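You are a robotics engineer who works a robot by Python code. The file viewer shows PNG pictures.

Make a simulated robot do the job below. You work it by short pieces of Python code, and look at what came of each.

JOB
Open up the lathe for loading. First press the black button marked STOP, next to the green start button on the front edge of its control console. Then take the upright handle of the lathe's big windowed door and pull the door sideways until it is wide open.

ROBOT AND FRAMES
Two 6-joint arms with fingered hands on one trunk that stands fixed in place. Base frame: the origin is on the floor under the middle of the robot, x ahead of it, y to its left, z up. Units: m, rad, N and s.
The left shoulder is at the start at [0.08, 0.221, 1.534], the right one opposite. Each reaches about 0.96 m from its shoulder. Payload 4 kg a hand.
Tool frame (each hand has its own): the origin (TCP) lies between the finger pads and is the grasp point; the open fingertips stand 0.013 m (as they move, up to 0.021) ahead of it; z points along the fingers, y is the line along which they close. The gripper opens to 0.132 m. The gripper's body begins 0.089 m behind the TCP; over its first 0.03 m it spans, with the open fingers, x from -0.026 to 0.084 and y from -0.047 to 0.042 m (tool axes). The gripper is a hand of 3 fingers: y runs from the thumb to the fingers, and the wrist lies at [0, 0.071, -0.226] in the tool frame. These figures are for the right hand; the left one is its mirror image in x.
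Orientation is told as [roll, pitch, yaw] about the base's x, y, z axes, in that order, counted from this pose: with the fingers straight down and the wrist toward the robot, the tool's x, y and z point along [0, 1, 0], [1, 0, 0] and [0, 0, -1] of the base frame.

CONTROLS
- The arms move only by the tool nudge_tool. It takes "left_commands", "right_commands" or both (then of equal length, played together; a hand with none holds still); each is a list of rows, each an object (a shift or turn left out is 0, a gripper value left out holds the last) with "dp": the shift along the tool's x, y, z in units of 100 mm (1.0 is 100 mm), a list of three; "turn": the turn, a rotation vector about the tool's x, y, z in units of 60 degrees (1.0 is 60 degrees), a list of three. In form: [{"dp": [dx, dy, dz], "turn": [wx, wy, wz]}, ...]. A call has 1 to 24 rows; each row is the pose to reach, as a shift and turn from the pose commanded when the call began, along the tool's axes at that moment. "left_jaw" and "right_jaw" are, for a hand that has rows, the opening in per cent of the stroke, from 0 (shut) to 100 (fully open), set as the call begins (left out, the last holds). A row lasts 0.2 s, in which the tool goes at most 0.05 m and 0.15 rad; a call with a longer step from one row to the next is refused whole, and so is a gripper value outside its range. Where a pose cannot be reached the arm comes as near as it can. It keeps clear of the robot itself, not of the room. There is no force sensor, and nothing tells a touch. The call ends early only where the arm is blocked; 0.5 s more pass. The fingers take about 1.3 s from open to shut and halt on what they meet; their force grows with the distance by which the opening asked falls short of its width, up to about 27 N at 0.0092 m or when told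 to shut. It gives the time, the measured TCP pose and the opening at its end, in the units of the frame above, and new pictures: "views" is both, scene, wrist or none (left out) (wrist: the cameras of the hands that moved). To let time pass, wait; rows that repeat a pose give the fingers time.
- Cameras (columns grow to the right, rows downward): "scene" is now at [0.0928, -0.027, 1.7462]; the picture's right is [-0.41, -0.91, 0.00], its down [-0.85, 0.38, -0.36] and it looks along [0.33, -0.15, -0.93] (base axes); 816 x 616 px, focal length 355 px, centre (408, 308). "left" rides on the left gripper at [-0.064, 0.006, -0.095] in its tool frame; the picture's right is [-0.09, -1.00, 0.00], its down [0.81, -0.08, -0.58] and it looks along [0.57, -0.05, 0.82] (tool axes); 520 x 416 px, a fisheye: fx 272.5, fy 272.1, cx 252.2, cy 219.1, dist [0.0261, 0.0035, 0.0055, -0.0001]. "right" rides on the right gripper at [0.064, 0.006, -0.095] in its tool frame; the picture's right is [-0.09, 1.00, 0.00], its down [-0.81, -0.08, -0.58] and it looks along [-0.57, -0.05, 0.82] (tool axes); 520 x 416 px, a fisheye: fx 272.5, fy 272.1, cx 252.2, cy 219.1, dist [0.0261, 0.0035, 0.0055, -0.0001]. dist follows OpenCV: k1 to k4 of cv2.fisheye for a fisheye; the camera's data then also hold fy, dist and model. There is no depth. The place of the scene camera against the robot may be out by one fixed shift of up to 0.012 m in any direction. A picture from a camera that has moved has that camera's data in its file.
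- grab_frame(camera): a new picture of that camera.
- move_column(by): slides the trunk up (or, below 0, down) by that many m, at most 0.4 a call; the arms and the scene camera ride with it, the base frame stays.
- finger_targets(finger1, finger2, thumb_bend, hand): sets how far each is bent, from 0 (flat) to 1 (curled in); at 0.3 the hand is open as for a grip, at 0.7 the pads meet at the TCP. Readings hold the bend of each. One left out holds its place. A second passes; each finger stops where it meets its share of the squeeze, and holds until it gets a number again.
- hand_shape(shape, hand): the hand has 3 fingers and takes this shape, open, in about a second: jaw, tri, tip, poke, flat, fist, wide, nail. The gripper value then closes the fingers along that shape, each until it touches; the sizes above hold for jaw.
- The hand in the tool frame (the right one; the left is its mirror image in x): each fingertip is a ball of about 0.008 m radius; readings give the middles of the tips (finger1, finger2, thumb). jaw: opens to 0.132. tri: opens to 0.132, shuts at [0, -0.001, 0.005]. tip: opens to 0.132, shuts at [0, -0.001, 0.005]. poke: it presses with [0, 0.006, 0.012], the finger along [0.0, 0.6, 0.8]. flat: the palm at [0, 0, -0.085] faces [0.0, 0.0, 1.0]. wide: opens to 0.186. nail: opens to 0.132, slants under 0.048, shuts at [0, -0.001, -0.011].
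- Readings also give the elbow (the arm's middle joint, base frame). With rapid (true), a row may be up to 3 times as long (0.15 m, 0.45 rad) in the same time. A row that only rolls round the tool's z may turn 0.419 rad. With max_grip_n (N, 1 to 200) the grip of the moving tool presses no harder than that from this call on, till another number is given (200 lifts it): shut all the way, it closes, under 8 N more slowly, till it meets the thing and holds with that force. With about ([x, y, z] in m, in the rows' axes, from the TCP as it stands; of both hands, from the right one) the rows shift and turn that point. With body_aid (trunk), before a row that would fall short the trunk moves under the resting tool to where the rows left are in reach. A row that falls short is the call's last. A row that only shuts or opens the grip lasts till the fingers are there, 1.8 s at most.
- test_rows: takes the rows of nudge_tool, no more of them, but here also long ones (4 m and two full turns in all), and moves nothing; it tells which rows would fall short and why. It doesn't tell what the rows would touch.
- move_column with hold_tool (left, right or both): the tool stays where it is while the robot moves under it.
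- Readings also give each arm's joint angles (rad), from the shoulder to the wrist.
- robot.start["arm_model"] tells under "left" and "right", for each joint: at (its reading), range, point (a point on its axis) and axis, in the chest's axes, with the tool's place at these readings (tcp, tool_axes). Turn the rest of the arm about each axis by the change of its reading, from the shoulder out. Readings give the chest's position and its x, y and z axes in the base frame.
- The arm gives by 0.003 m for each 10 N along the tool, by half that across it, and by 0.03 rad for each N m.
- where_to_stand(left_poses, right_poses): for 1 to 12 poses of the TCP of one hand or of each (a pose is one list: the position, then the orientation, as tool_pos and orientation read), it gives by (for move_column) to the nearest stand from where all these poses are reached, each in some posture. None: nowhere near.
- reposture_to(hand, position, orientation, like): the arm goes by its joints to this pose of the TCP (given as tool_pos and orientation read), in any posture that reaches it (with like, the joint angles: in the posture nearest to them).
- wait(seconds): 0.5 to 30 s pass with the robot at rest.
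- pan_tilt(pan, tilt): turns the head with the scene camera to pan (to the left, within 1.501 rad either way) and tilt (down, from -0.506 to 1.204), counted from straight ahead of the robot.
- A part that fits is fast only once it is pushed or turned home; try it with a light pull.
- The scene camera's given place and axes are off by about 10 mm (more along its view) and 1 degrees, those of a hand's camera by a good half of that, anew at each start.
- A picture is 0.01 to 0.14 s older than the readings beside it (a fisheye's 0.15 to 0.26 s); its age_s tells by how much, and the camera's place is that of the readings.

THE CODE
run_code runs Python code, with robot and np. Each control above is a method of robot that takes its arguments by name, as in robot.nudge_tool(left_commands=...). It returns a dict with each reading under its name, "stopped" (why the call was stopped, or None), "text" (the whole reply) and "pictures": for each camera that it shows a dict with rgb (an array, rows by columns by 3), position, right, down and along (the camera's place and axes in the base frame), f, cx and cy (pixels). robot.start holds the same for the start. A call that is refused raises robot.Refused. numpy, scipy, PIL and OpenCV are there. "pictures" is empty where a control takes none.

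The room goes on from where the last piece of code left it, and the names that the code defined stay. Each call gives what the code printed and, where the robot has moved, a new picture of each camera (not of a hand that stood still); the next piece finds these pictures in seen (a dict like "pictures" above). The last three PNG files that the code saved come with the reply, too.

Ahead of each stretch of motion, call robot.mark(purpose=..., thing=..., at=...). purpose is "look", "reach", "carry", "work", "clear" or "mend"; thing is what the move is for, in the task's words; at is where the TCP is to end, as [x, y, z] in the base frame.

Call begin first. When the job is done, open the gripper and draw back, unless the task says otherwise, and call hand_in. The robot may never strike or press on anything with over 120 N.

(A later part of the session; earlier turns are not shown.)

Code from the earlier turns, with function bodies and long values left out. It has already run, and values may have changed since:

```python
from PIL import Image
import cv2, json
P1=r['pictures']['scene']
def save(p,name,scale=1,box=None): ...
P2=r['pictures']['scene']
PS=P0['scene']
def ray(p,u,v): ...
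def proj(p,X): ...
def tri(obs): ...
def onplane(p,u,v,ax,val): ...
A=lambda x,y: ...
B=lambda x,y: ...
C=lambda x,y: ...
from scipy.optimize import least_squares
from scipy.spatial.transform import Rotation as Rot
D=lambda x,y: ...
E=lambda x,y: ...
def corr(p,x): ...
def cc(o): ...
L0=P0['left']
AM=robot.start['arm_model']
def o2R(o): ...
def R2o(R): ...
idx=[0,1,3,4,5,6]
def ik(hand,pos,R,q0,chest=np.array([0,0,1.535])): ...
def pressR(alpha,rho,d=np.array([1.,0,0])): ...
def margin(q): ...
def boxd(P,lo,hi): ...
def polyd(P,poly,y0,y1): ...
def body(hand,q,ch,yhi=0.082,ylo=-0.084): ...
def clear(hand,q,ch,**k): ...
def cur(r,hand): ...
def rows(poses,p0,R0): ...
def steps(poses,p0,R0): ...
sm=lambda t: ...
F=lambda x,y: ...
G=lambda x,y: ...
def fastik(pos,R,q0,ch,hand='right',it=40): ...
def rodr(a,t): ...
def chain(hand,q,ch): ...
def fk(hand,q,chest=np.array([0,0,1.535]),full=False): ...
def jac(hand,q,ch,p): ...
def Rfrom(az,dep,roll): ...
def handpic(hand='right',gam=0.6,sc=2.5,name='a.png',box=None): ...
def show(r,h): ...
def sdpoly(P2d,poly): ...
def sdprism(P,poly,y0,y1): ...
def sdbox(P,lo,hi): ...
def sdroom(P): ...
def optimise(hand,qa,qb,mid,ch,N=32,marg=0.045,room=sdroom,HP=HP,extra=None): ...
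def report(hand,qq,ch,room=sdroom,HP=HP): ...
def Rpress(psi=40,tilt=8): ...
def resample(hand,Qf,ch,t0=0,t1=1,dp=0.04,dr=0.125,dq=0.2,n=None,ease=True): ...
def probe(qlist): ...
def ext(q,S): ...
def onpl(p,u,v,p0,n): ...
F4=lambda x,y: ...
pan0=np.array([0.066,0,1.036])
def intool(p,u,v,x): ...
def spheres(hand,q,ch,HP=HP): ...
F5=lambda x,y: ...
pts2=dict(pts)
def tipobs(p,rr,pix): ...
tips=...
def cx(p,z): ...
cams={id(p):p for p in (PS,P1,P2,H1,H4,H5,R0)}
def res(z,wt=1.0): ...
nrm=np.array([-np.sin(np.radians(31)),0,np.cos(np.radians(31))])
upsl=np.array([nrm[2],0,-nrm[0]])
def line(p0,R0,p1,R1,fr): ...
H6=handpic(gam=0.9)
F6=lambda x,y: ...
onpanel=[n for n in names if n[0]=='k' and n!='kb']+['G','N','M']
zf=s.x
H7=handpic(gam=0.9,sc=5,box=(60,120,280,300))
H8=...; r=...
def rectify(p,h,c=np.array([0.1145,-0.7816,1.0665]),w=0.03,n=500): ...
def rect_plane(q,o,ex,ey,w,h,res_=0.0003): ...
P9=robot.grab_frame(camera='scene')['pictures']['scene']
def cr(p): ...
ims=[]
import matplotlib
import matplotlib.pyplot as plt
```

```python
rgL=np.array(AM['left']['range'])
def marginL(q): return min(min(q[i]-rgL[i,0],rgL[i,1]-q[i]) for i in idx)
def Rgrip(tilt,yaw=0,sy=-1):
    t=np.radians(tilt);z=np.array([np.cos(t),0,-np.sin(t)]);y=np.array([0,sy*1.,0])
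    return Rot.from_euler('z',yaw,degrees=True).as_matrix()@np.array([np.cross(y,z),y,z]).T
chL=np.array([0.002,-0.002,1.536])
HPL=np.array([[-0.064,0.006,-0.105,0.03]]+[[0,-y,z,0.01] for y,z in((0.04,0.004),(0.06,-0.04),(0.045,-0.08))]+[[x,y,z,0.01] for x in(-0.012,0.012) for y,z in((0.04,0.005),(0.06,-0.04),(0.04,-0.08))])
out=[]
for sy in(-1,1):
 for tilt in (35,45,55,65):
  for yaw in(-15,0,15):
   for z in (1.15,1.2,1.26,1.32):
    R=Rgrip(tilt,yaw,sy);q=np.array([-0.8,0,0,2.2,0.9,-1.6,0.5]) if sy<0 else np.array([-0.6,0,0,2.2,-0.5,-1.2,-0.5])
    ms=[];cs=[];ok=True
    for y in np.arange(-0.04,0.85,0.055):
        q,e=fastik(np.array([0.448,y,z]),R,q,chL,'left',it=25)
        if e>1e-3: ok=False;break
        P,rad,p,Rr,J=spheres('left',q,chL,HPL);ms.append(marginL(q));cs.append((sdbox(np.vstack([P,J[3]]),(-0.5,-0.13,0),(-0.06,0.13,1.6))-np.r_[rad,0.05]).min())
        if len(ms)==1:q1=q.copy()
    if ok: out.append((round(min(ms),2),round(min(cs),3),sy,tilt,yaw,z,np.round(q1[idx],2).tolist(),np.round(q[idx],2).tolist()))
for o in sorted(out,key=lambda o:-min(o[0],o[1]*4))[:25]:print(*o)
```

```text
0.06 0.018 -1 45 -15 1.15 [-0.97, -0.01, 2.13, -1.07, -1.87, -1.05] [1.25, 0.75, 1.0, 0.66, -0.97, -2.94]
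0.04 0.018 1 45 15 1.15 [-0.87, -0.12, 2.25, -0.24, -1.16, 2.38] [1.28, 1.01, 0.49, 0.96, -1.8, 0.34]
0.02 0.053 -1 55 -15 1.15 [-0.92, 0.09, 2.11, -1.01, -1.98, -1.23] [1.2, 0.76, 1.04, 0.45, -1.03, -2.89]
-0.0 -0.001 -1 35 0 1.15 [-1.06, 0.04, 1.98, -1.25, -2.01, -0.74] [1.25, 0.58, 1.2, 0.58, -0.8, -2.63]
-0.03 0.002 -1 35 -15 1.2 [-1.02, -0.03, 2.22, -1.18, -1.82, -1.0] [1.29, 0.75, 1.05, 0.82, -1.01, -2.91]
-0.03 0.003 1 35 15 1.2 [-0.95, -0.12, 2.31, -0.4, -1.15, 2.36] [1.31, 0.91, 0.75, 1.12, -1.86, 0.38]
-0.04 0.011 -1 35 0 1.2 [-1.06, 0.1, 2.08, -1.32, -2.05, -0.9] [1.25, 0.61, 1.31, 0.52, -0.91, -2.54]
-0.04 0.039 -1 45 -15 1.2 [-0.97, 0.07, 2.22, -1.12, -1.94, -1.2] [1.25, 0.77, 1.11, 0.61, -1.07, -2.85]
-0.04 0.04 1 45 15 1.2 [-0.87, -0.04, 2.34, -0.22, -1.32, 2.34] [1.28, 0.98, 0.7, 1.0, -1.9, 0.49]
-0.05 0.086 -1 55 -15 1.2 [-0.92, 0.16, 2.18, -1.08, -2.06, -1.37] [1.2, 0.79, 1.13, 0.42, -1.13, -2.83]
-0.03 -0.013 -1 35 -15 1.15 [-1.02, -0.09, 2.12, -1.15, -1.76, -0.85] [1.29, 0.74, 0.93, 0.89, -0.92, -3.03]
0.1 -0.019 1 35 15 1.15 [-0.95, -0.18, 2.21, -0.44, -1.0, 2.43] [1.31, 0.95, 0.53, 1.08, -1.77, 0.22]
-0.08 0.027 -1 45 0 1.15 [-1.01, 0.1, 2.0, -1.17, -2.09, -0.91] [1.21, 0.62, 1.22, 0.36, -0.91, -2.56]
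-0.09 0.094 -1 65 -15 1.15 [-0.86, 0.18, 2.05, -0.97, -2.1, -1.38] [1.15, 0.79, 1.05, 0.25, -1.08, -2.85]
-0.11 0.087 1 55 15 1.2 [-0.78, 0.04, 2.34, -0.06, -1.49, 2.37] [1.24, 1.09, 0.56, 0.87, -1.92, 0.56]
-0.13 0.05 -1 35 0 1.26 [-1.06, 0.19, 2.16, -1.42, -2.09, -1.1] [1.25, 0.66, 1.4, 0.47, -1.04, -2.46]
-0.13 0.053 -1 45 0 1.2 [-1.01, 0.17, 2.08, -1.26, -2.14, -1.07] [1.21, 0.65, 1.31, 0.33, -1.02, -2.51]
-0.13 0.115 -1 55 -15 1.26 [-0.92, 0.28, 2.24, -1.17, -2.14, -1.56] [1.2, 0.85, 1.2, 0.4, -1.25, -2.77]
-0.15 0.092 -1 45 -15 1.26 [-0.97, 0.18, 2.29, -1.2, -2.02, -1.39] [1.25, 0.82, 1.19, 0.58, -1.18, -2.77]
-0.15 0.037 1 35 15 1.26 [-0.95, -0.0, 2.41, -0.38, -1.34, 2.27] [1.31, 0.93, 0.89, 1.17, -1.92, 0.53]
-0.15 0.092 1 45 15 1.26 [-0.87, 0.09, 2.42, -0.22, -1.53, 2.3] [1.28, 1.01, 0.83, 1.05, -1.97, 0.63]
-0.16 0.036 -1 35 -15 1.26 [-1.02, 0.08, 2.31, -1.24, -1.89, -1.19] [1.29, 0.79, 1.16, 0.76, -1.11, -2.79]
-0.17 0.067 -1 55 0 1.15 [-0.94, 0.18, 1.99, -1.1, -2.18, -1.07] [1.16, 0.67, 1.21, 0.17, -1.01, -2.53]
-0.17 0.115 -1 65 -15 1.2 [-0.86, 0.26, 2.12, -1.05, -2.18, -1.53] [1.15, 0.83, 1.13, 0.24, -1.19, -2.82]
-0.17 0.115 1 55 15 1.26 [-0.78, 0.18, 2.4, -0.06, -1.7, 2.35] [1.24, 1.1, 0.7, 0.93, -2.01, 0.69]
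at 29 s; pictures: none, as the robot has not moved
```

```python
def scan(tilt,yaw,z,dz,sy=-1,yaw2=None,pr=False):
    ch=chL+[0,0,dz];q=np.array([-0.8,0,0,2.2,-1.0,-1.8,-1.0]) if sy<0 else np.array([-0.6,0,0,2.2,-0.2,-1.2,2.3]);Qs=[];cs=[]
    ys=np.arange(-0.04,0.85,0.04)
    for y in ys:
        R=Rgrip(tilt,yaw if yaw2 is None else yaw+(yaw2-yaw)*(y+0.04)/0.85,sy)
        q,e=fastik(np.array([0.448,y,z]),R,q,ch,'left',it=25);Qs.append(q.copy())
        P,rad,p,Rr,J=spheres('left',q,ch,HPL);cs.append((sdbox(np.vstack([P,J[3]]),(-0.5,-0.13,0),(-0.06,0.13,1.6))-np.r_[rad,0.05]).min())
        if pr:print(round(y,2),np.round(q[idx],2),round(cs[-1],3),np.round(J[3],2))
    Qs=np.array(Qs);m=np.minimum(Qs-rgL[:,0],rgL[:,1]-Qs)[:,idx].min(0)
    print(sy,tilt,yaw,z,dz,np.round(m,2),'col',round(min(cs),3),'dq',np.round(np.abs(np.diff(Qs,axis=0)).max(0)[idx],2))
for a in [(45,-15,1.15,0),(47,-12,1.16,0),(50,-15,1.16,0),(50,-15,1.16,0.045),(50,-10,1.16,0.045),(55,-15,1.16,0.045),(55,-10,1.15,0.045),(47,15,1.16,0,1),(52,15,1.16,0.045,1),(50,10,1.16,0.045,1)]:scan(*a)
scan(50,-15,1.16,0,pr=True)
```

```text
-1 45 -15 1.15 0 [0.61 0.72 0.07 1.79 0.14 0.06] col 0.014 dq [0.2  0.13 0.23 0.17 0.12 0.18]
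-1 47 -12 1.16 0 [0.63 0.77 0.05 1.77 0.06 0.16] col 0.028 dq [0.2  0.12 0.21 0.15 0.11 0.16]
-1 50 -15 1.16 0 [0.64 0.8  0.04 1.81 0.07 0.11] col 0.039 dq [0.19 0.12 0.22 0.14 0.1  0.15]
-1 50 -15 1.16 0.045 [0.64 0.74 0.15 1.85 0.14 0.03] col 0.02 dq [0.19 0.13 0.24 0.15 0.11 0.17]
-1 50 -10 1.16 0.045 [0.65 0.75 0.15 1.82 0.06 0.16] col 0.023 dq [0.19 0.12 0.22 0.14 0.12 0.16]
-1 55 -15 1.16 0.045 [0.66 0.8  0.15 1.89 0.08 0.07] col 0.038 dq [0.18 0.13 0.23 0.12 0.1  0.15]
-1 55 -10 1.15 0.045 [0.68 0.8  0.18 1.87 0.03 0.18] col 0.038 dq [0.17 0.12 0.22 0.12 0.1  0.14]
1 47 15 1.16 0 [0.6  0.76 0.04 1.76 0.01 0.63] col 0.027 dq [0.2  0.21 0.4  0.16 0.11 0.18]
1 52 15 1.16 0.045 [0.62 0.76 0.15 1.85 0.03 0.62] col 0.027 dq [0.18 0.16 0.29 0.14 0.11 0.16]
1 50 10 1.16 0.045 [ 0.61  0.75  0.15  1.81 -0.02  0.73] col 0.023 dq [0.19 0.21 0.4  0.14 0.11 0.17]
-0.04 [-0.94  0.05  2.14 -1.05 -1.94 -1.17] 0.115 [0.11 0.17 1.16]
0.0 [-0.87 -0.03  2.23 -1.02 -1.9  -1.21] 0.115 [0.1  0.2  1.16]
0.04 [-0.78 -0.1   2.31 -0.98 -1.84 -1.25] 0.115 [0.08 0.22 1.16]
0.08 [-0.68 -0.18  2.38 -0.93 -1.77 -1.3 ] 0.109 [0.06 0.24 1.16]
0.12 [-0.55 -0.24  2.44 -0.87 -1.68 -1.36] 0.1 [0.04 0.25 1.16]
0.16 [-0.4  -0.3   2.48 -0.78 -1.59 -1.43] 0.088 [0.01 0.25 1.17]
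0.2 [-0.23 -0.34  2.51 -0.68 -1.48 -1.53] 0.072 [-0.01  0.24  1.17]
0.24 [-0.05 -0.35  2.52 -0.56 -1.39 -1.65] 0.054 [-0.01  0.22  1.17]
0.28 [ 0.14 -0.35  2.52 -0.42 -1.32 -1.8 ] 0.04 [-0.01  0.21  1.17]
0.32 [ 0.32 -0.32  2.5  -0.28 -1.27 -1.94] 0.039 [0.   0.19 1.17]
0.36 [ 0.48 -0.27  2.46 -0.15 -1.26 -2.08] 0.053 [0.02 0.19 1.16]
0.4 [ 0.62 -0.21  2.41 -0.03 -1.26 -2.2 ] 0.076 [0.05 0.2  1.16]
0.44 [ 0.74 -0.14  2.35  0.07 -1.27 -2.29] 0.102 [0.07 0.21 1.16]
0.48 [ 0.83 -0.06  2.27  0.15 -1.28 -2.37] 0.115 [0.09 0.23 1.16]
0.52 [ 0.91  0.01  2.19  0.21 -1.28 -2.44] 0.115 [0.11 0.25 1.16]
0.56 [ 0.98  0.09  2.09  0.27 -1.28 -2.5 ] 0.115 [0.12 0.28 1.17]
0.6 [ 1.03  0.18  1.98  0.32 -1.27 -2.55] 0.115 [0.13 0.31 1.17]
0.64 [ 1.08  0.26  1.87  0.36 -1.25 -2.6 ] 0.115 [0.14 0.34 1.18]
0.68 [ 1.12  0.35  1.74  0.39 -1.23 -2.65] 0.115 [0.15 0.37 1.2 ]
0.72 [ 1.15  0.44  1.6   0.43 -1.19 -2.7 ] 0.115 [0.16 0.39 1.21]
0.76 [ 1.18  0.53  1.45  0.46 -1.15 -2.75] 0.115 [0.16 0.42 1.23]
0.8 [ 1.21  0.64  1.27  0.5  -1.09 -2.82] 0.115 [0.17 0.46 1.26]
0.84 [ 1.23  0.76  1.05  0.54 -1.02 -2.89] 0.115 [0.18 0.49 1.29]
-1 50 -15 1.16 0 [0.64 0.8  0.04 1.81 0.07 0.11] col 0.039 dq [0.19 0.12 0.22 0.14 0.1  0.15]
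at 29 s; pictures: none, as the robot has not moved
```

```python
def roomL(P):
    return np.minimum.reduce([0.471-P[:,0],sdbox(P,(0.432,-0.053,1.09),(0.48,-0.023,2.0)),sdbox(P,(0.405,-0.205,1.15),(0.5,-0.14,1.6)),sdbox(P,(0.39,0.1,0.3),(0.6,0.8,0.76)),sdbox(P,(0.0,-0.5,1.1),(0.13,-0.27,1.6))])
Rg=Rgrip(46,-13);pg=np.array([0.449,-0.038,1.155])
qg,e=fastik(pg,Rg,[-0.94,0.05,0,2.14,-1.05,-1.94,-1.17],chL,'left');print(qg)
for dp,tl,yw in [((-0.06,0,0),46,-13),((-0.06,0.005,0.0),38,-13),((-0.06,0.01,0.01),42,-16),((-0.065,0.012,0.0),42,-16)]:
    q,e=fastik(pg+dp,Rgrip(tl,yw),qg,chL,'left');print(dp,tl,yw,np.round(q,2),round(marginL(q),3))
ppre=pg+[-0.065,0.01,0.005];Rpre=Rgrip(42,-16)
qpre,e=fastik(ppre,Rpre,qg,chL,'left')
qL0=np.array(r['left_joint angles'])
mid=[qL0[idx]+(qpre[idx]-qL0[idx])*f+np.array([0,-0.2,0,0,0.05,0])*np.sin(np.pi*f) for f in(0.15,0.38,0.62,0.85)]
QfL=optimise('left',qL0,qpre,mid,chL,N=20,marg=0.04,room=roomL,HP=HPL)
tl,qLs,pathL=resample('left',QfL,chL,dq=0.17,dr=0.12);report('left',qLs,chL,room=roomL,HP=HPL)
p0,Rl0=cur(r,'left');rw=rows(pathL,p0,Rl0);print(len(rw),steps(pathL,p0,Rl0))
print(robot.test_rows(left_commands=rw)['text'])
full=pathL[1::2]+[pathL[-1],(pg,Rg)]+[(pg+[0,d,0],Rg) for d in(0.1,0.2,0.26,0.32,0.38,0.46,0.56,0.66,0.76,0.84,0.9)]
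print(len(full),robot.test_rows(left_commands=rows(full,p0,Rl0))['text'])
```

```text
[-0.9663  0.0206  0.      2.1275 -1.0843 -1.9128 -1.0655]
(-0.06, 0, 0) 46 -13 [-1.12 -0.06  0.    2.21 -1.15 -2.03 -1.01] -0.025
(-0.06, 0.005, 0.0) 38 -13 [-1.17 -0.13  0.    2.21 -1.2  -1.95 -0.86] 0.053
(-0.06, 0.01, 0.01) 42 -16 [-1.12 -0.12  0.    2.28 -1.16 -1.95 -0.99] 0.059
(-0.065, 0.012, 0.0) 42 -16 [-1.14 -0.15  0.    2.27 -1.15 -1.94 -0.96] 0.062
0 [-0.03 -0.06  1.36 -0.02 -1.96 -0.01] tcp [0.351 0.214 0.803] wr [0.41 0.21 1.03] el [0.1  0.22 1.16] clr 0.005(11) col 0.115 m 0.05
1 [-0.09 -0.16  1.48 -0.06 -1.92 -0.04] tcp [0.332 0.207 0.809] wr [0.38 0.19 1.04] el [0.06 0.22 1.16] clr 0.041(11) col 0.098 m 0.09
2 [-0.15 -0.24  1.6  -0.1  -1.89 -0.06] tcp [0.32 0.2  0.82] wr [0.35 0.18 1.05] el [0.03 0.23 1.16] clr 0.058(23) col 0.081 m 0.12
3 [-0.21 -0.3   1.7  -0.14 -1.87 -0.09] tcp [0.316 0.194 0.835] wr [0.33 0.17 1.07] el [0.01 0.23 1.17] clr 0.076(23) col 0.074 m 0.14
4 [-0.27 -0.35  1.78 -0.19 -1.85 -0.13] tcp [0.317 0.186 0.853] wr [0.31 0.15 1.09] el [-0.01  0.24  1.17] clr 0.095(23) col 0.075 m 0.15
5 [-0.34 -0.37  1.85 -0.23 -1.85 -0.16] tcp [0.322 0.176 0.872] wr [0.3  0.14 1.1 ] el [-0.02  0.25  1.17] clr 0.098(24) col 0.080 m 0.16
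6 [-0.4  -0.39  1.92 -0.28 -1.84 -0.2 ] tcp [0.33  0.165 0.892] wr [0.3  0.13 1.12] el [-0.02  0.26  1.17] clr 0.093(23) col 0.087 m 0.16
7 [-0.46 -0.39  1.97 -0.33 -1.85 -0.24] tcp [0.339 0.152 0.912] wr [0.29 0.11 1.14] el [-0.02  0.27  1.18] clr 0.086(23) col 0.092 m 0.16
8 [-0.53 -0.4   2.02 -0.39 -1.85 -0.29] tcp [0.346 0.139 0.932] wr [0.28 0.1  1.16] el [-0.01  0.27  1.18] clr 0.082(23) col 0.097 m 0.16
9 [-0.59 -0.4   2.07 -0.45 -1.86 -0.34] tcp [0.351 0.125 0.951] wr [0.27 0.09 1.17] el [-0.01  0.28  1.18] clr 0.080(23) col 0.102 m 0.15
10 [-0.66 -0.39  2.11 -0.51 -1.87 -0.39] tcp [0.356 0.112 0.971] wr [0.27 0.07 1.19] el [-0.01  0.29  1.18] clr 0.078(23) col 0.106 m 0.14
11 [-0.73 -0.39  2.14 -0.58 -1.87 -0.45] tcp [0.36  0.097 0.991] wr [0.26 0.06 1.2 ] el [0.   0.29 1.17] clr 0.078(23) col 0.109 m 0.13
12 [-0.79 -0.37  2.17 -0.65 -1.88 -0.51] tcp [0.364 0.081 1.011] wr [0.25 0.05 1.21] el [0.01 0.29 1.17] clr 0.078(23) col 0.112 m 0.13
13 [-0.86 -0.36  2.2  -0.73 -1.89 -0.58] tcp [0.368 0.064 1.032] wr [0.24 0.03 1.23] el [0.02 0.29 1.17] clr 0.073(23) col 0.114 m 0.12
14 [-0.92 -0.33  2.23 -0.81 -1.89 -0.65] tcp [0.372 0.045 1.055] wr [0.23 0.02 1.24] el [0.03 0.29 1.17] clr 0.052(23) col 0.115 m 0.12
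15 [-0.99 -0.29  2.25 -0.9  -1.9  -0.73] tcp [0.376 0.024 1.08 ] wr [0.22 0.   1.26] el [0.04 0.28 1.17] clr 0.040(23) col 0.115 m 0.11
16 [-1.06 -0.24  2.26 -1.   -1.91 -0.83] tcp [0.379 0.001 1.11 ] wr [ 0.21 -0.02  1.28] el [0.05 0.26 1.16] clr 0.040(23) col 0.115 m 0.10
17 [-1.11 -0.18  2.27 -1.1  -1.93 -0.92] tcp [ 0.383 -0.019  1.143] wr [ 0.21 -0.04  1.3 ] el [0.07 0.24 1.16] clr 0.039(23) col 0.115 m 0.07
18 [-1.14 -0.14  2.27 -1.16 -1.95 -0.97] tcp [ 0.384 -0.028  1.16 ] wr [ 0.2  -0.05  1.31] el [0.07 0.23 1.16] clr 0.037(17) col 0.115 m 0.05
19 (np.float64(0.03852211422545432), 0.11561669376540154)
every row is in reach
left fingertips at the last pose, as now bent (base frame): [[0.358, -0.097, 1.149], [0.373, -0.101, 1.167], [0.406, 0.044, 1.158]]
22 every row is in reach
left fingertips at the last pose, as now bent (base frame): [[0.426, 0.792, 1.142], [0.443, 0.788, 1.159], [0.467, 0.936, 1.151]]
at 29 s; pictures: scene
```

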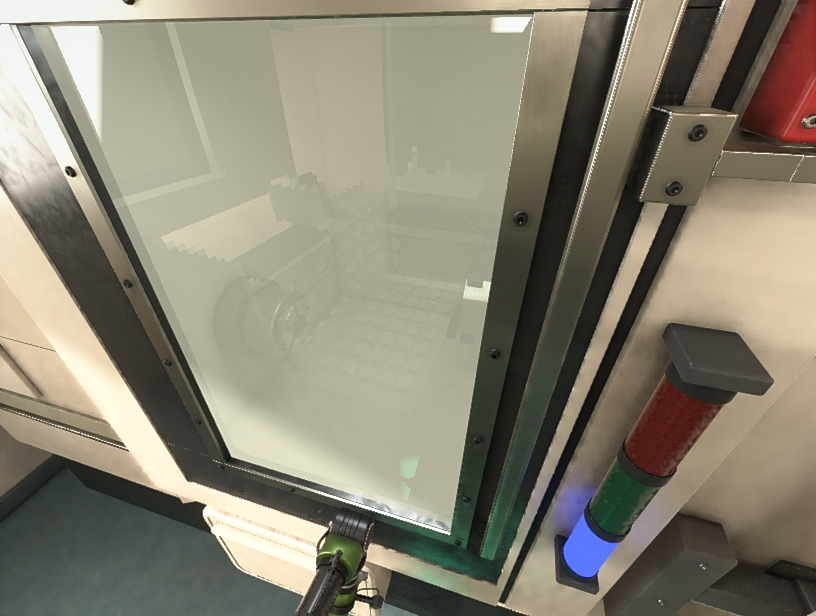

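```python
robot.mark(purpose="reach", thing="upright handle of the lathe door", at=ppre.tolist())
r=robot.nudge_tool(left_commands=rw,left_jaw=46,views='both');show(r,'left');print(r['chest position'])
L1=handpic('left',gam=0.7);rL1=r;S1=r['pictures']['scene'];save(S1,'b.png',5,(400,430,600,616))
```

```text
t 34.5 stopped None
left_tool_pos [0.383, -0.0286, 1.1594]
left_orientation [0.84, 0.001, -1.852]
left_grip_width 0.0607
left_shape jaw
left_bend [0.52, 0.52, 0.51]
left_fingertips [[-0.0123, 0.0381, 0.0045], [0.0118, 0.0377, 0.0051], [-0.0006, -0.0403, 0.0041]]
left_joint angles [-1.147, -0.14, 0.0, 2.278, -1.164, -1.958, -0.972]
left_elbow [0.0737, 0.2331, 1.1599]
left joints allow a turn about the tool's z of [2.094, 0.0]
[-0.0, -0.002, 1.5363]
at 34 s; pictures: scene, left, a.png, b.png
```

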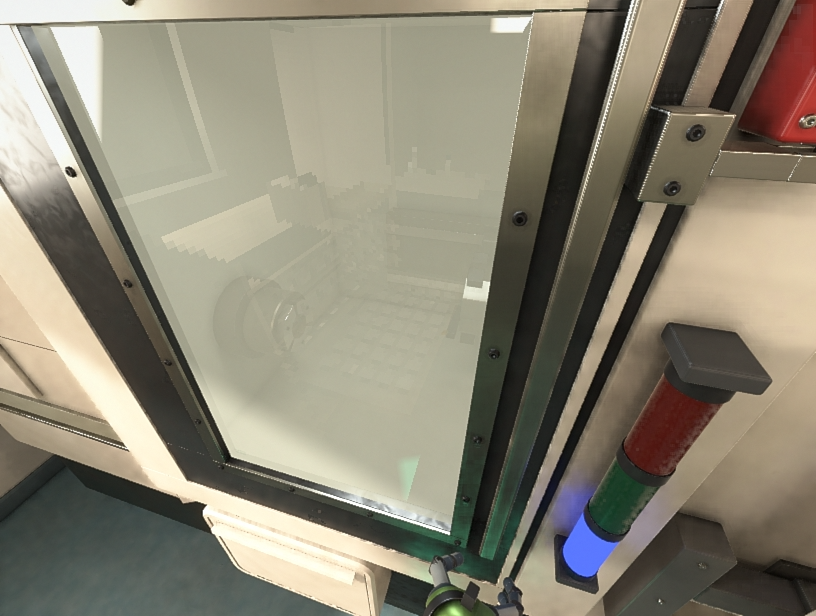

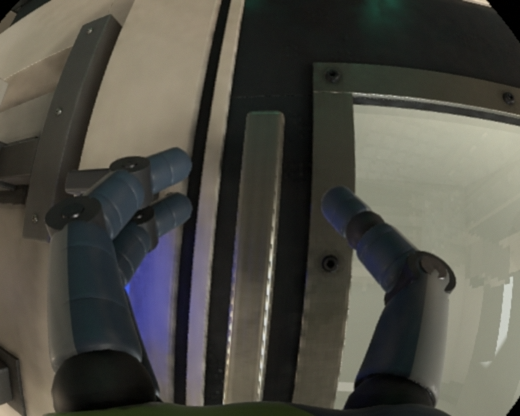

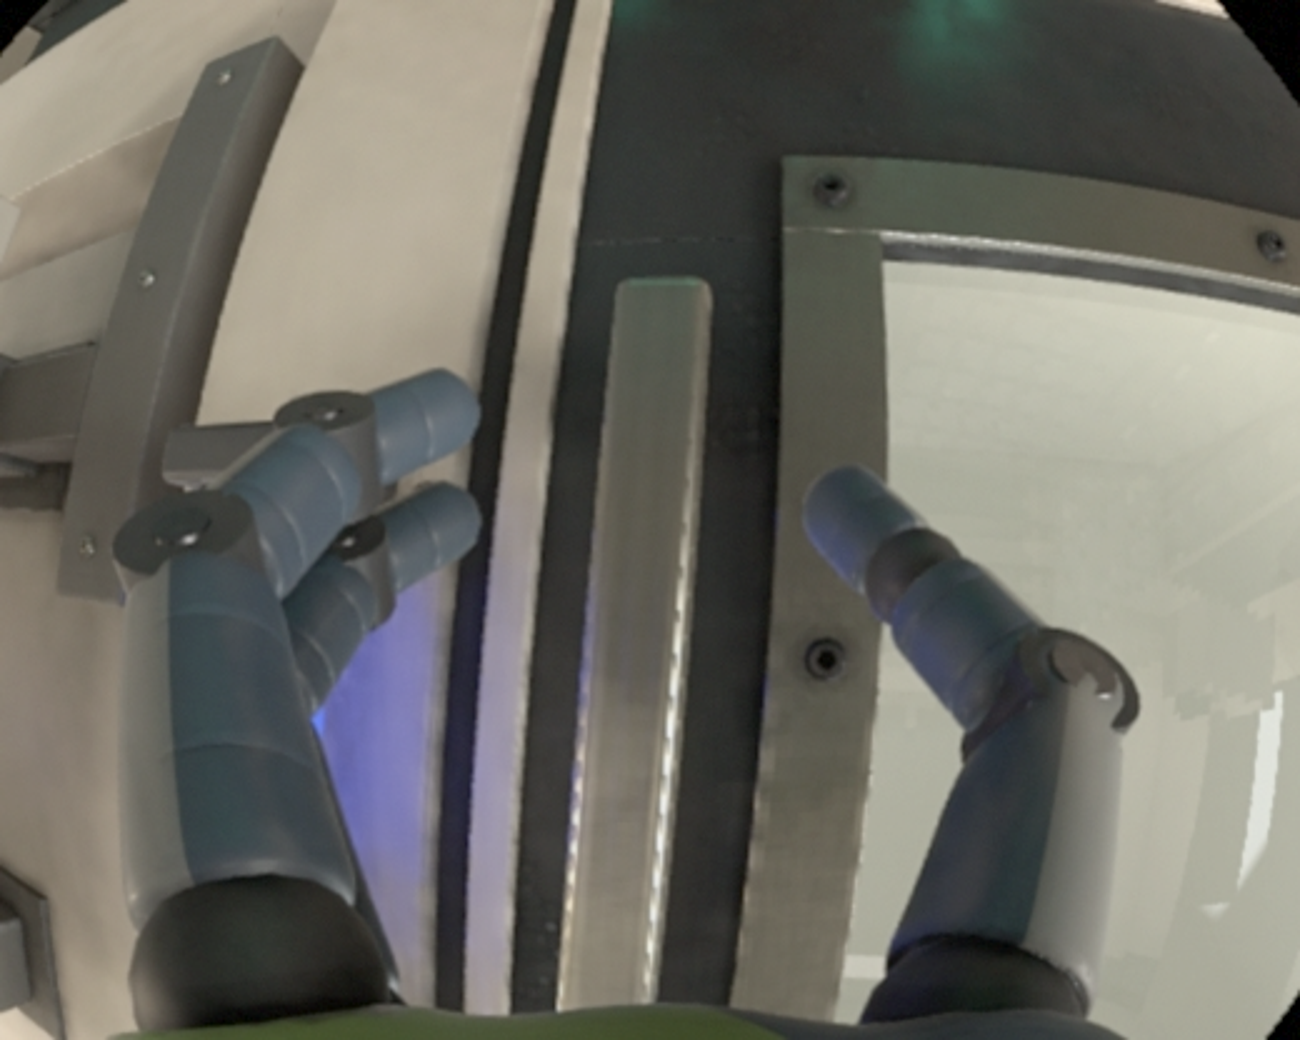

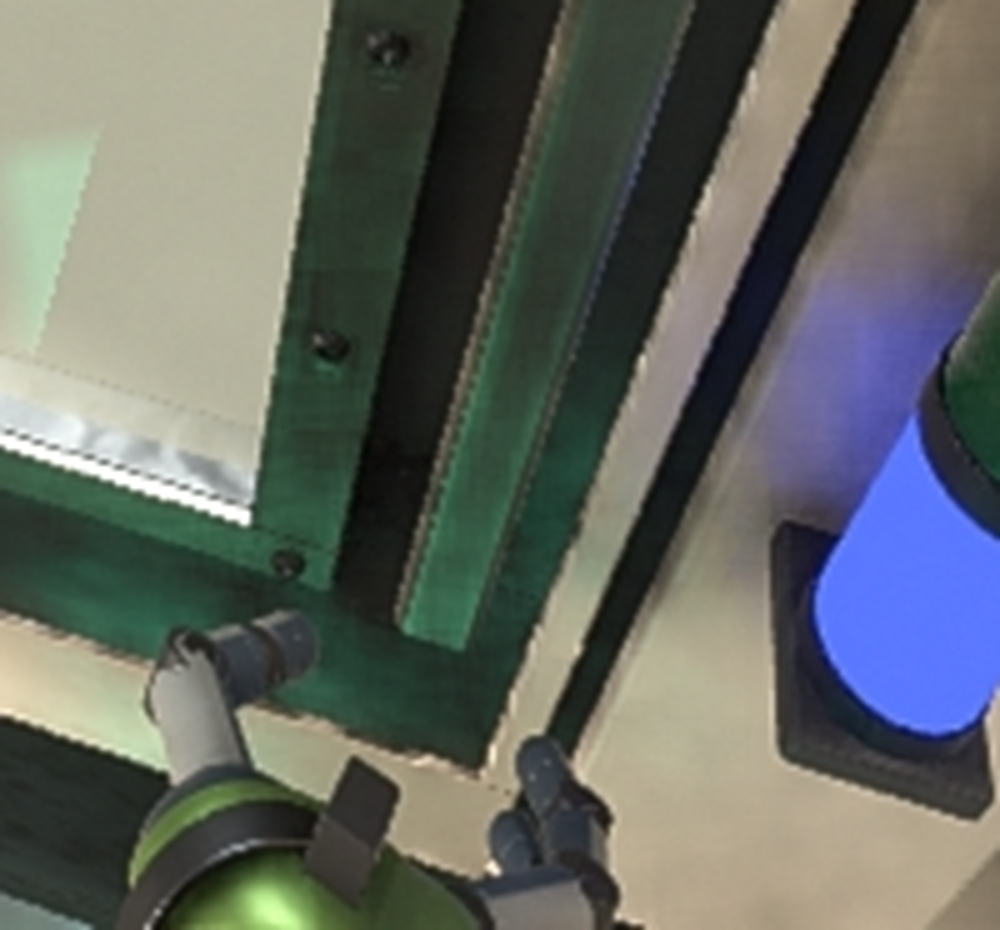

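```python
FL=lambda x,y:(L1,x/2.5-.5,y/2.5-.5)
FS=lambda x,y:(S1,400+x/5-.5,430+y/5-.5)
pts3=dict(pts2)
for n,o in dict(s5=[FL(832,190),FS(288,563)],s4=[FL(826,658),FS(328,344)],s3=[FS(387,47)],mountscrew3=[FL(224,77)],mountscrew2=[FL(146,278)],mountscrew=[FL(87,546)],hbL=[FL(704,281),FS(404,633)],hbR=[FL(623,281),FS(461,650)]).items(): pts3[n]=pts3[n]+o
pts3['framecorner']=[FL(784,156),FS(331,590)];pts3['estop']=[(L0,350,54.5),(PS,356,451)]
def tipobsL(p,rr,pix,f):
    pp,RR=cur(rr,'left');return [(p,pp+RR@np.array(t),f(x,y)) for t,(x,y) in zip(rr['left_fingertips'],pix)]
tips3=tips+tipobsL(L1,rL1,[(440,410),(443,520),(846,508)],lambda x,y:FL(x,y)[1:])+tipobsL(L0,robot.start,[(202,320),(218,405),(802,425)],lambda x,y:(x/2-.5,y/2-.5))
tipsS=tipobsL(S1,rL1,[(510,835),(542,765),(285,640)],lambda x,y:FS(x,y)[1:])
names=list(pts3);cams.update({id(p):p for p in(L0,L1,S1)});lefts={id(L0),id(L1)}
def cx3(p,z,left=None):
    if p.get('model')!='fisheye':return corr(p,z[:6])
    return corr(p,z[14:20] if (left or id(p) in lefts) else z[6:12])
def res3(z):
    X=z[20:].reshape(-1,3);out=[];Cc={k:cx3(p,z) for k,p in cams.items()}
    for n,Xi in zip(names,X):
        for p,u,v in pts3[n]: out+=list((proj(Cc[id(p)],Xi)-[u,v])/0.7)
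    Xd=dict(zip(names,X))
    for a,b in [('s2','s3'),('s3','s4'),('s4','s5'),('mountscrew','mountscrew2'),('mountscrew2','mountscrew3')]: out+=list((Xd[a]-Xd[b])[:2]/0.001)
    n_=np.array([-np.sin(z[12]),0,np.cos(z[12])])
    out+=[((Xd[n]-pan0)@n_-z[13])/0.0015 for n in onpanel]
    for p,Xt,uv in tips3: out+=list((proj(Cc[id(p)],Xt)-uv)/2.0)
    for p,Xt,uv in tipsS: out+=list((proj(Cc[id(p)],Xt)-uv)/0.8)
    out+=list(z[:3]/0.015)+list(z[3:6]/0.008)+list(z[6:9]/0.008)+list(z[9:12]/0.004)+list(z[14:17]/0.008)+list(z[17:20]/0.004)
    return np.array(out)
z0=np.r_[zf[:14],np.zeros(6)];z0=np.r_[z0,np.concatenate([tri([(cx3(p,z0),u,v) for p,u,v in pts3[n]])[0] for n in names])]
s=least_squares(res3,z0,loss='soft_l1');z3=s.x
print(z3[:6],z3[14:20],np.sqrt(np.mean(s.fun**2)))
X3=dict(zip(names,z3[20:].reshape(-1,3)))
for n in('s3','s4','s5','framecorner','blackcorner','hbL','hbR','mountscrew'):print(n,X3[n],[np.round(proj(cx3(p,z3),X3[n])-[u,v],1).tolist() for p,u,v in pts3[n]])
print([np.round(proj(cx3(p,z3),X)-uv,1).tolist() for p,X,uv in tips3[6:]+tipsS])
qL1=cx3(L1,z3);print(qL1['position'])
for n,o in dict(a=FL(600,480),b=FL(701,480),c=FL(575,750),d=FL(678,750)).items():print(n,onplane(qL1,*o[1:],0,0.44))
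print('seam',onplane(qL1,*FL(700,240)[1:],2,onplane(qL1,*FL(830,230)[1:],0,X3['framecorner'][0])[2]))
```

```text
[-0.0018  0.01   -0.0014  0.01   -0.002   0.0018] [-0.0129  0.0061 -0.0123 -0.0023  0.0049 -0.0083] 0.8307244266678787
s3 [0.4749 0.0144 1.3543] [[0.2, -0.0], [0.0, -0.0], [-0.0, -0.2], [-0.0, 0.2]]
s4 [0.4747 0.0143 1.1888] [[-0.1, -0.2], [0.3, 0.2], [0.3, -0.1], [0.8, 0.1], [0.7, 0.1]]
s5 [0.4741 0.0144 1.0254] [[-0.1, -0.2], [1.1, -0.5], [0.1, -0.1], [0.7, -0.2], [0.5, -0.4]]
framecorner [ 0.4757 -0.0033  1.0084] [[0.1, -0.0], [0.1, 0.0]]
blackcorner [ 0.4785 -0.0804  0.8758] [[-1.4, 0.5], [1.1, -0.4], [-0.4, -0.3]]
hbL [ 0.4381 -0.0267  1.0853] [[-0.8, -0.2], [1.6, 0.2], [-0.3, 0.4], [-0.8, -0.0], [-0.4, -0.6]]
hbR [ 0.4397 -0.0501  1.0838] [[0.6, 0.3], [0.5, -0.0], [-0.6, 0.5], [0.3, -0.0], [1.5, -0.3]]
mountscrew [ 0.4869 -0.348   1.1727] [[-0.6, 0.5], [0.4, -0.3], [-0.5, -0.0], [0.2, 0.2]]
[[-3.4, -1.5], [-1.3, -1.4], [-1.2, -2.1], [1.7, 2.9], [1.4, 1.9], [-4.2, 0.2], [2.3, 0.9], [1.5, -1.0], [2.6, -0.2]]
[ 0.2651 -0.0025  1.1822]
a [ 0.44   -0.0516  1.1444]
b [ 0.44   -0.0241  1.1434]
c [ 0.44   -0.0523  1.2176]
d [ 0.44   -0.0248  1.2144]
seam [ 0.4831 -0.0346  1.0424]
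at 34 s; pictures: none, as the robot has not moved
```

```python
Rg=Rgrip(44,-11);pg=np.array([0.455,-0.0385,1.16])
q=qg.copy();Qs=[];cs=[]
for y in np.arange(0,0.9,0.04):
    q,e=fastik(pg+[0,y,0],Rg,q,chL,'left');Qs.append(q.copy());P,rad,p,Rr,J=spheres('left',q,chL,HPL);cs.append((sdbox(np.vstack([P,J[3]]),(-0.5,-0.13,0),(-0.06,0.13,1.6))-np.r_[rad,0.05]).min())
Qs=np.array(Qs);print(np.minimum(Qs-rgL[:,0],rgL[:,1]-Qs)[:,idx].min(0),min(cs))
for w in(0.034,0.022):print(w,[np.round(pg+Rg@np.array(t),4).tolist() for t in([-0.012,w,0.0045],[0.012,w,0.0045],[0,-w,0.004])])
p0,Rl0=cur(r,'left')
psG=[]
for f in (0.15,0.42,0.68,0.88,1.0):
    g=min(1,f/0.6);pp_=p0+(pg-p0)*np.array([f,g,g]);psG.append((pp_,line(p0,Rl0,pg,Rg,[g])[0][1]))
for p,R in psG:print([np.round(p+R@np.array(t),3).tolist() for t in([0.012,0.034,0.0045],[0,-0.036,0.004])])
full=psG+[(pg+[0,d,0],Rg) for d in(0.05,0.1,0.15,0.2,0.24,0.28,0.32,0.36,0.4,0.46,0.56,0.66,0.76,0.84,0.9)]
print(robot.test_rows(left_commands=rows(full,p0,Rl0))['text'])
```

```text
[0.6299 0.7514 0.0639 1.7491 0.09   0.1738] 0.02327120091957033
0.034 [[0.4435, -0.0709, 1.1482], [0.4599, -0.0741, 1.1655], [0.4643, -0.0057, 1.1572]]
0.022 [[0.4458, -0.0591, 1.1482], [0.4622, -0.0623, 1.1655], [0.462, -0.0175, 1.1572]]
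[[0.396, -0.067, 1.165], [0.406, 0.003, 1.157]]
[[0.417, -0.071, 1.165], [0.424, -0.001, 1.157]]
[[0.437, -0.074, 1.166], [0.442, -0.004, 1.157]]
[[0.451, -0.074, 1.166], [0.456, -0.004, 1.157]]
[[0.46, -0.074, 1.166], [0.465, -0.004, 1.157]]
every row is in reach
left fingertips at the last pose, as now bent (base frame): [[0.441, 0.827, 1.147], [0.457, 0.824, 1.165], [0.463, 0.902, 1.156]]
at 34 s; pictures: scene
```

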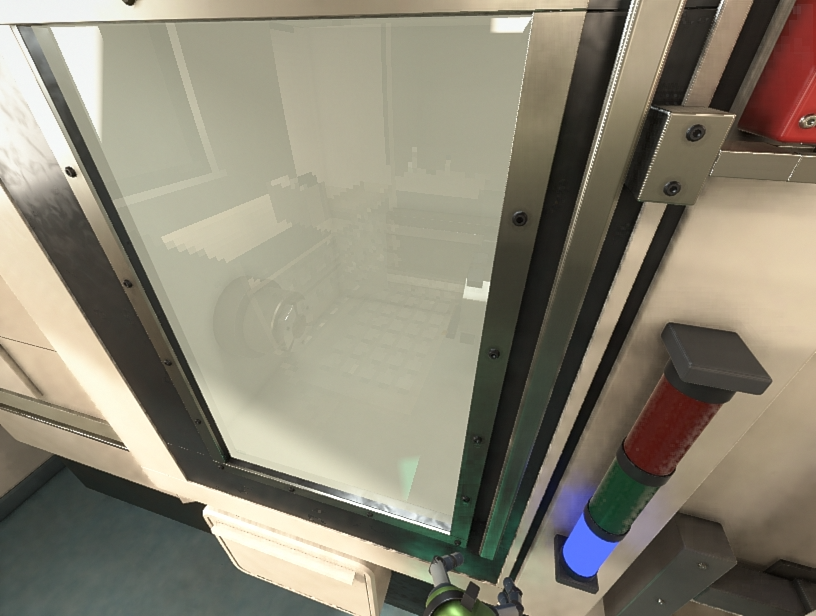

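```python
robot.mark(purpose="reach", thing="upright handle of the lathe door", at=pg.tolist())
r=robot.nudge_tool(left_commands=rows(psG,p0,Rl0),left_jaw=40,views='both');show(r,'left')
L2=handpic('left',gam=0.7);rL2=r;save(r['pictures']['scene'],'b.png',5,(400,430,600,616))
pp,RR=cur(r,'left');print([np.round(pp+RR@np.array(t),4).tolist() for t in r['left_fingertips']])
q2=cx3(L2,z3,True);print({n:np.round((proj(q2,X3[n])+.5)*2.5) for n in('s4','s5','hbL','hbR','framecorner')})
```

```text
t 36.0 stopped None
left_tool_pos [0.4562, -0.0377, 1.1615]
left_orientation [0.798, -0.001, -1.762]
left_grip_width 0.0515
left_shape jaw
left_bend [0.54, 0.54, 0.55]
left_fingertips [[-0.0114, 0.0344, 0.0056], [0.0116, 0.0341, 0.0049], [0.0001, -0.0345, 0.0043]]
left_joint angles [-0.97, 0.035, 0.0, 2.121, -1.115, -1.925, -1.037]
left_elbow [0.1109, 0.1792, 1.1611]
left joints allow a turn about the tool's z of [1.92, -0.175]
[[0.4458, -0.0707, 1.1495], [0.4611, -0.0734, 1.1664], [0.4658, -0.0044, 1.1585]]
{'s4': array([889., 663.]), 's5': array([863.,  60.]), 'hbL': array([710., 105.]), 'hbR': array([595., 108.]), 'framecorner': array([798.,  24.])}
at 36 s; pictures: scene, left, a.png, b.png
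```

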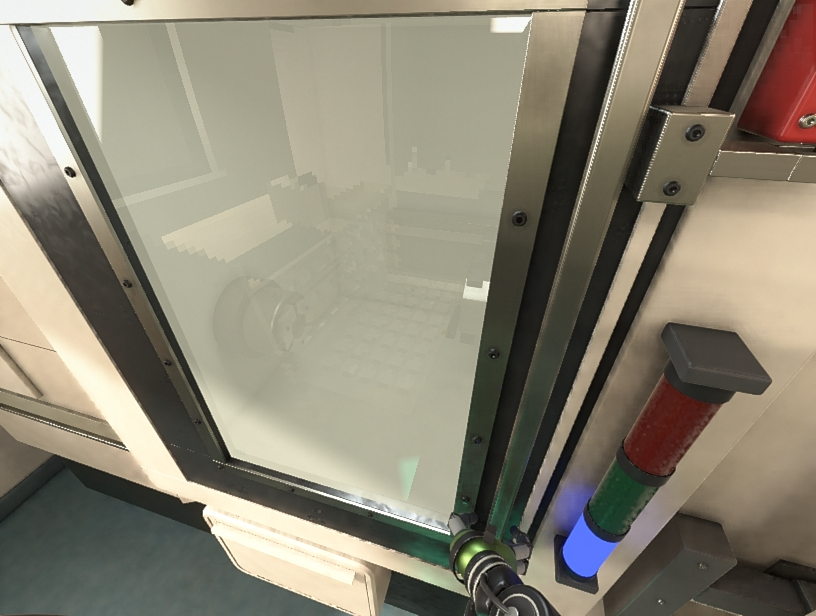

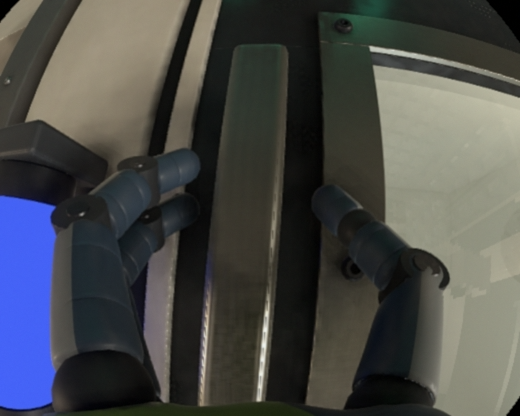

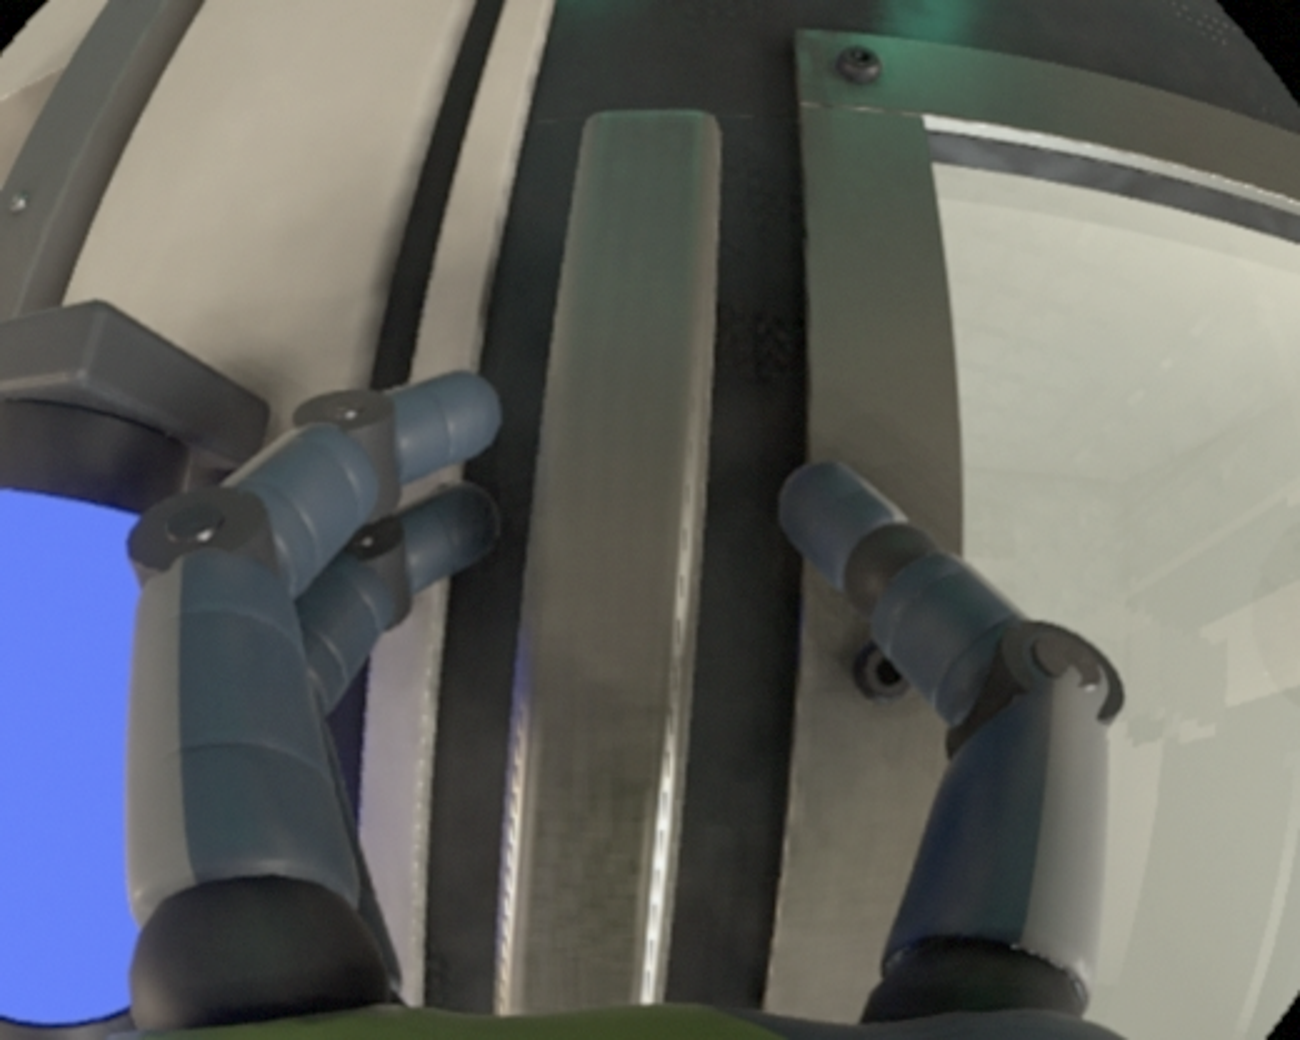

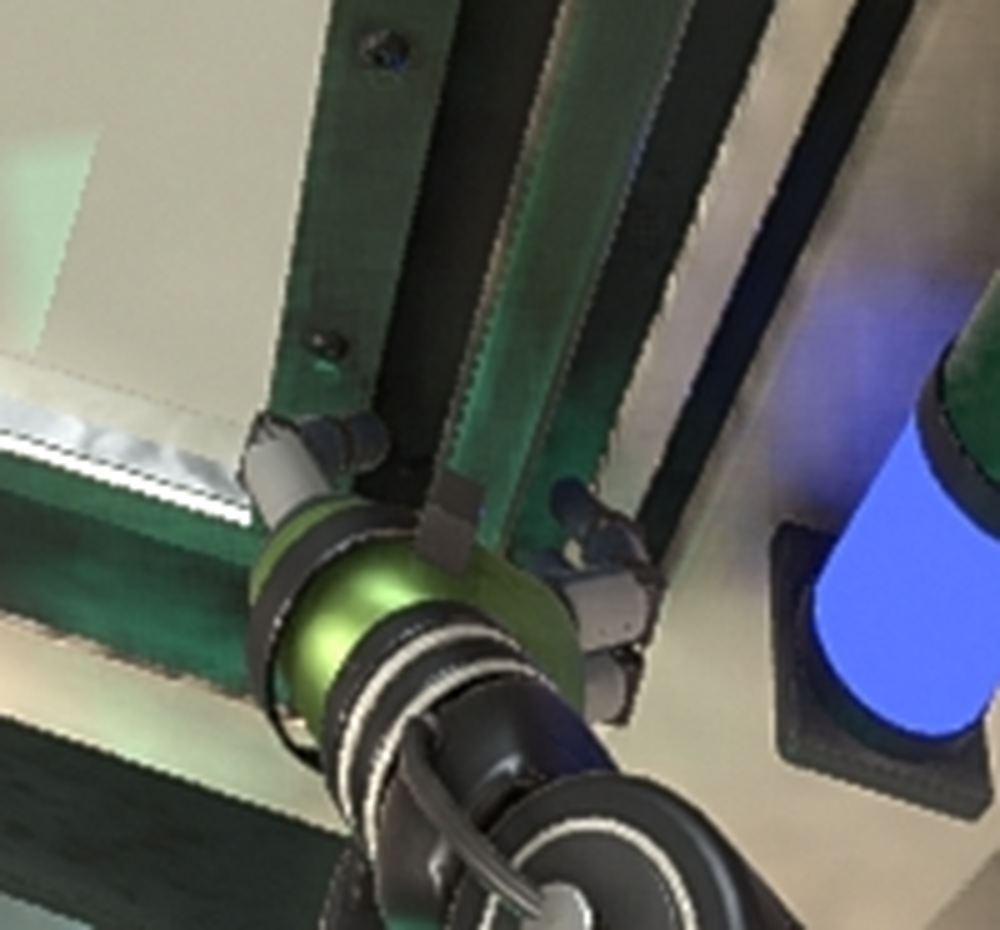

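```python
robot.mark(purpose="reach", thing="upright handle of the lathe door", at=pg.tolist())
r=robot.nudge_tool(left_commands=[dict(dp=[0,0,0],turn=[0,0,0])],left_jaw=0,views='both');show(r,'left')
L3=handpic('left',gam=0.6);rL3=r
pp,RR=cur(r,'left');print([np.round(pp+RR@np.array(t),4).tolist() for t in r['left_fingertips']])
```

```text
t 38.1 stopped None
left_tool_pos [0.4559, -0.0372, 1.161]
left_orientation [0.8, -0.001, -1.762]
left_grip_width 0.0126
left_shape jaw
left_bend [0.6, 0.68, 0.67]
left_fingertips [[-0.0126, 0.0246, 0.0061], [0.0123, 0.0103, 0.0064], [0.0002, -0.0143, 0.0039]]
left_joint angles [-0.97, 0.035, 0.0, 2.119, -1.115, -1.923, -1.037]
left_elbow [0.1109, 0.1792, 1.1611]
left joints allow a turn about the tool's z of [1.92, -0.175]
[[0.4469, -0.0605, 1.1477], [0.4669, -0.0498, 1.1654], [0.4615, -0.0237, 1.1584]]
at 38 s; pictures: scene, left, a.png
```

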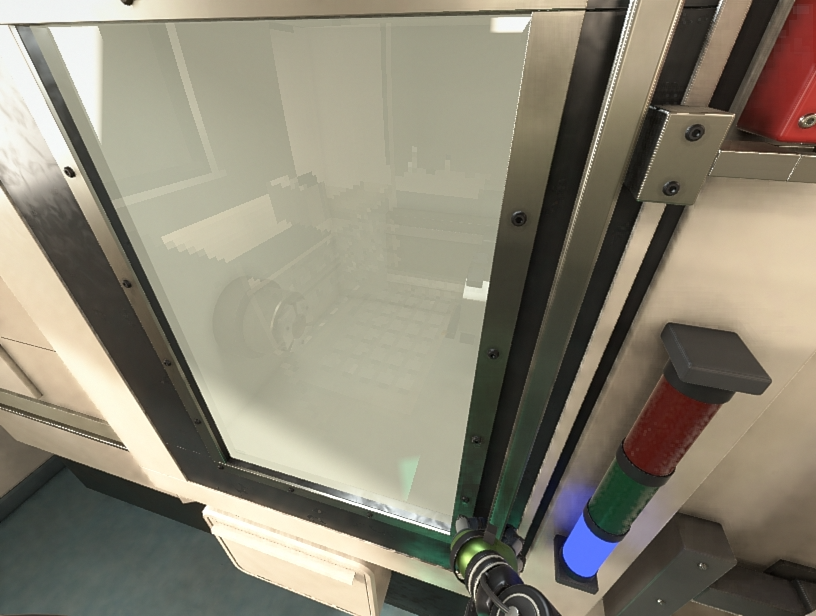

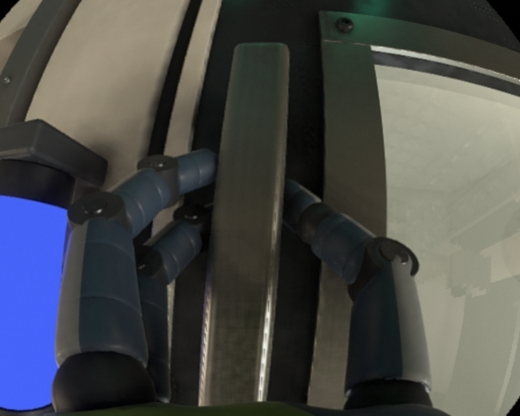

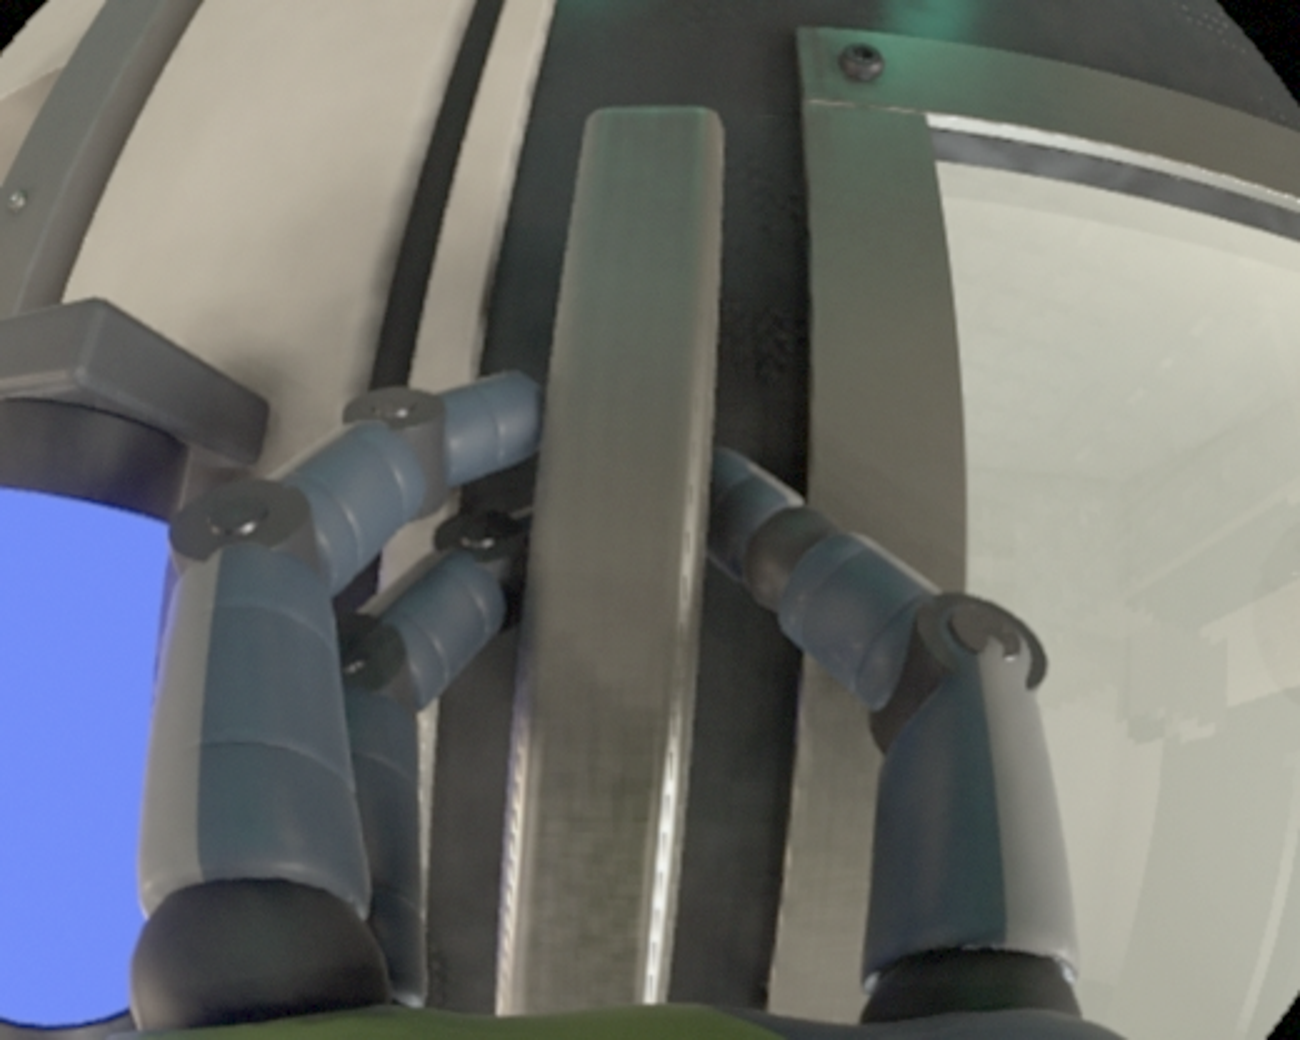

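```python
def pull(dys,views='both'):
    rw=[dict(dp=(Rg.T@np.array([0,d,0])/0.1).tolist(),turn=[0,0,0]) for d in dys]
    return robot.nudge_tool(left_commands=rw,views=views)
Rg=cur(r,'left')[1];y0=r['left_tool_pos'][1]
robot.mark(purpose="work", thing="lathe door by its upright handle", at=[0.456,-0.025,1.161])
r=pull([0.003,0.007,0.012]);show(r,'left');ycmd=y0+0.012
L4=handpic('left',gam=0.6);save(r['pictures']['scene'],'b.png',4,(560,0,816,230))
```

```text
t 39.2 stopped None
left_tool_pos [0.4588, -0.034, 1.1594]
left_orientation [0.798, -0.005, -1.772]
left_grip_width 0.0136
left_shape jaw
left_bend [0.59, 0.71, 0.77]
left_fingertips [[-0.0119, 0.0257, 0.005], [0.012, 0.0082, 0.0029], [-0.001, -0.0056, 0.0013]]
left_joint angles [-0.948, 0.014, 0.0, 2.143, -1.094, -1.901, -1.042]
left_elbow [0.1054, 0.1858, 1.1602]
left joints allow a turn about the tool's z of [1.92, -0.175]
at 39 s; pictures: scene, left, a.png, b.png
```

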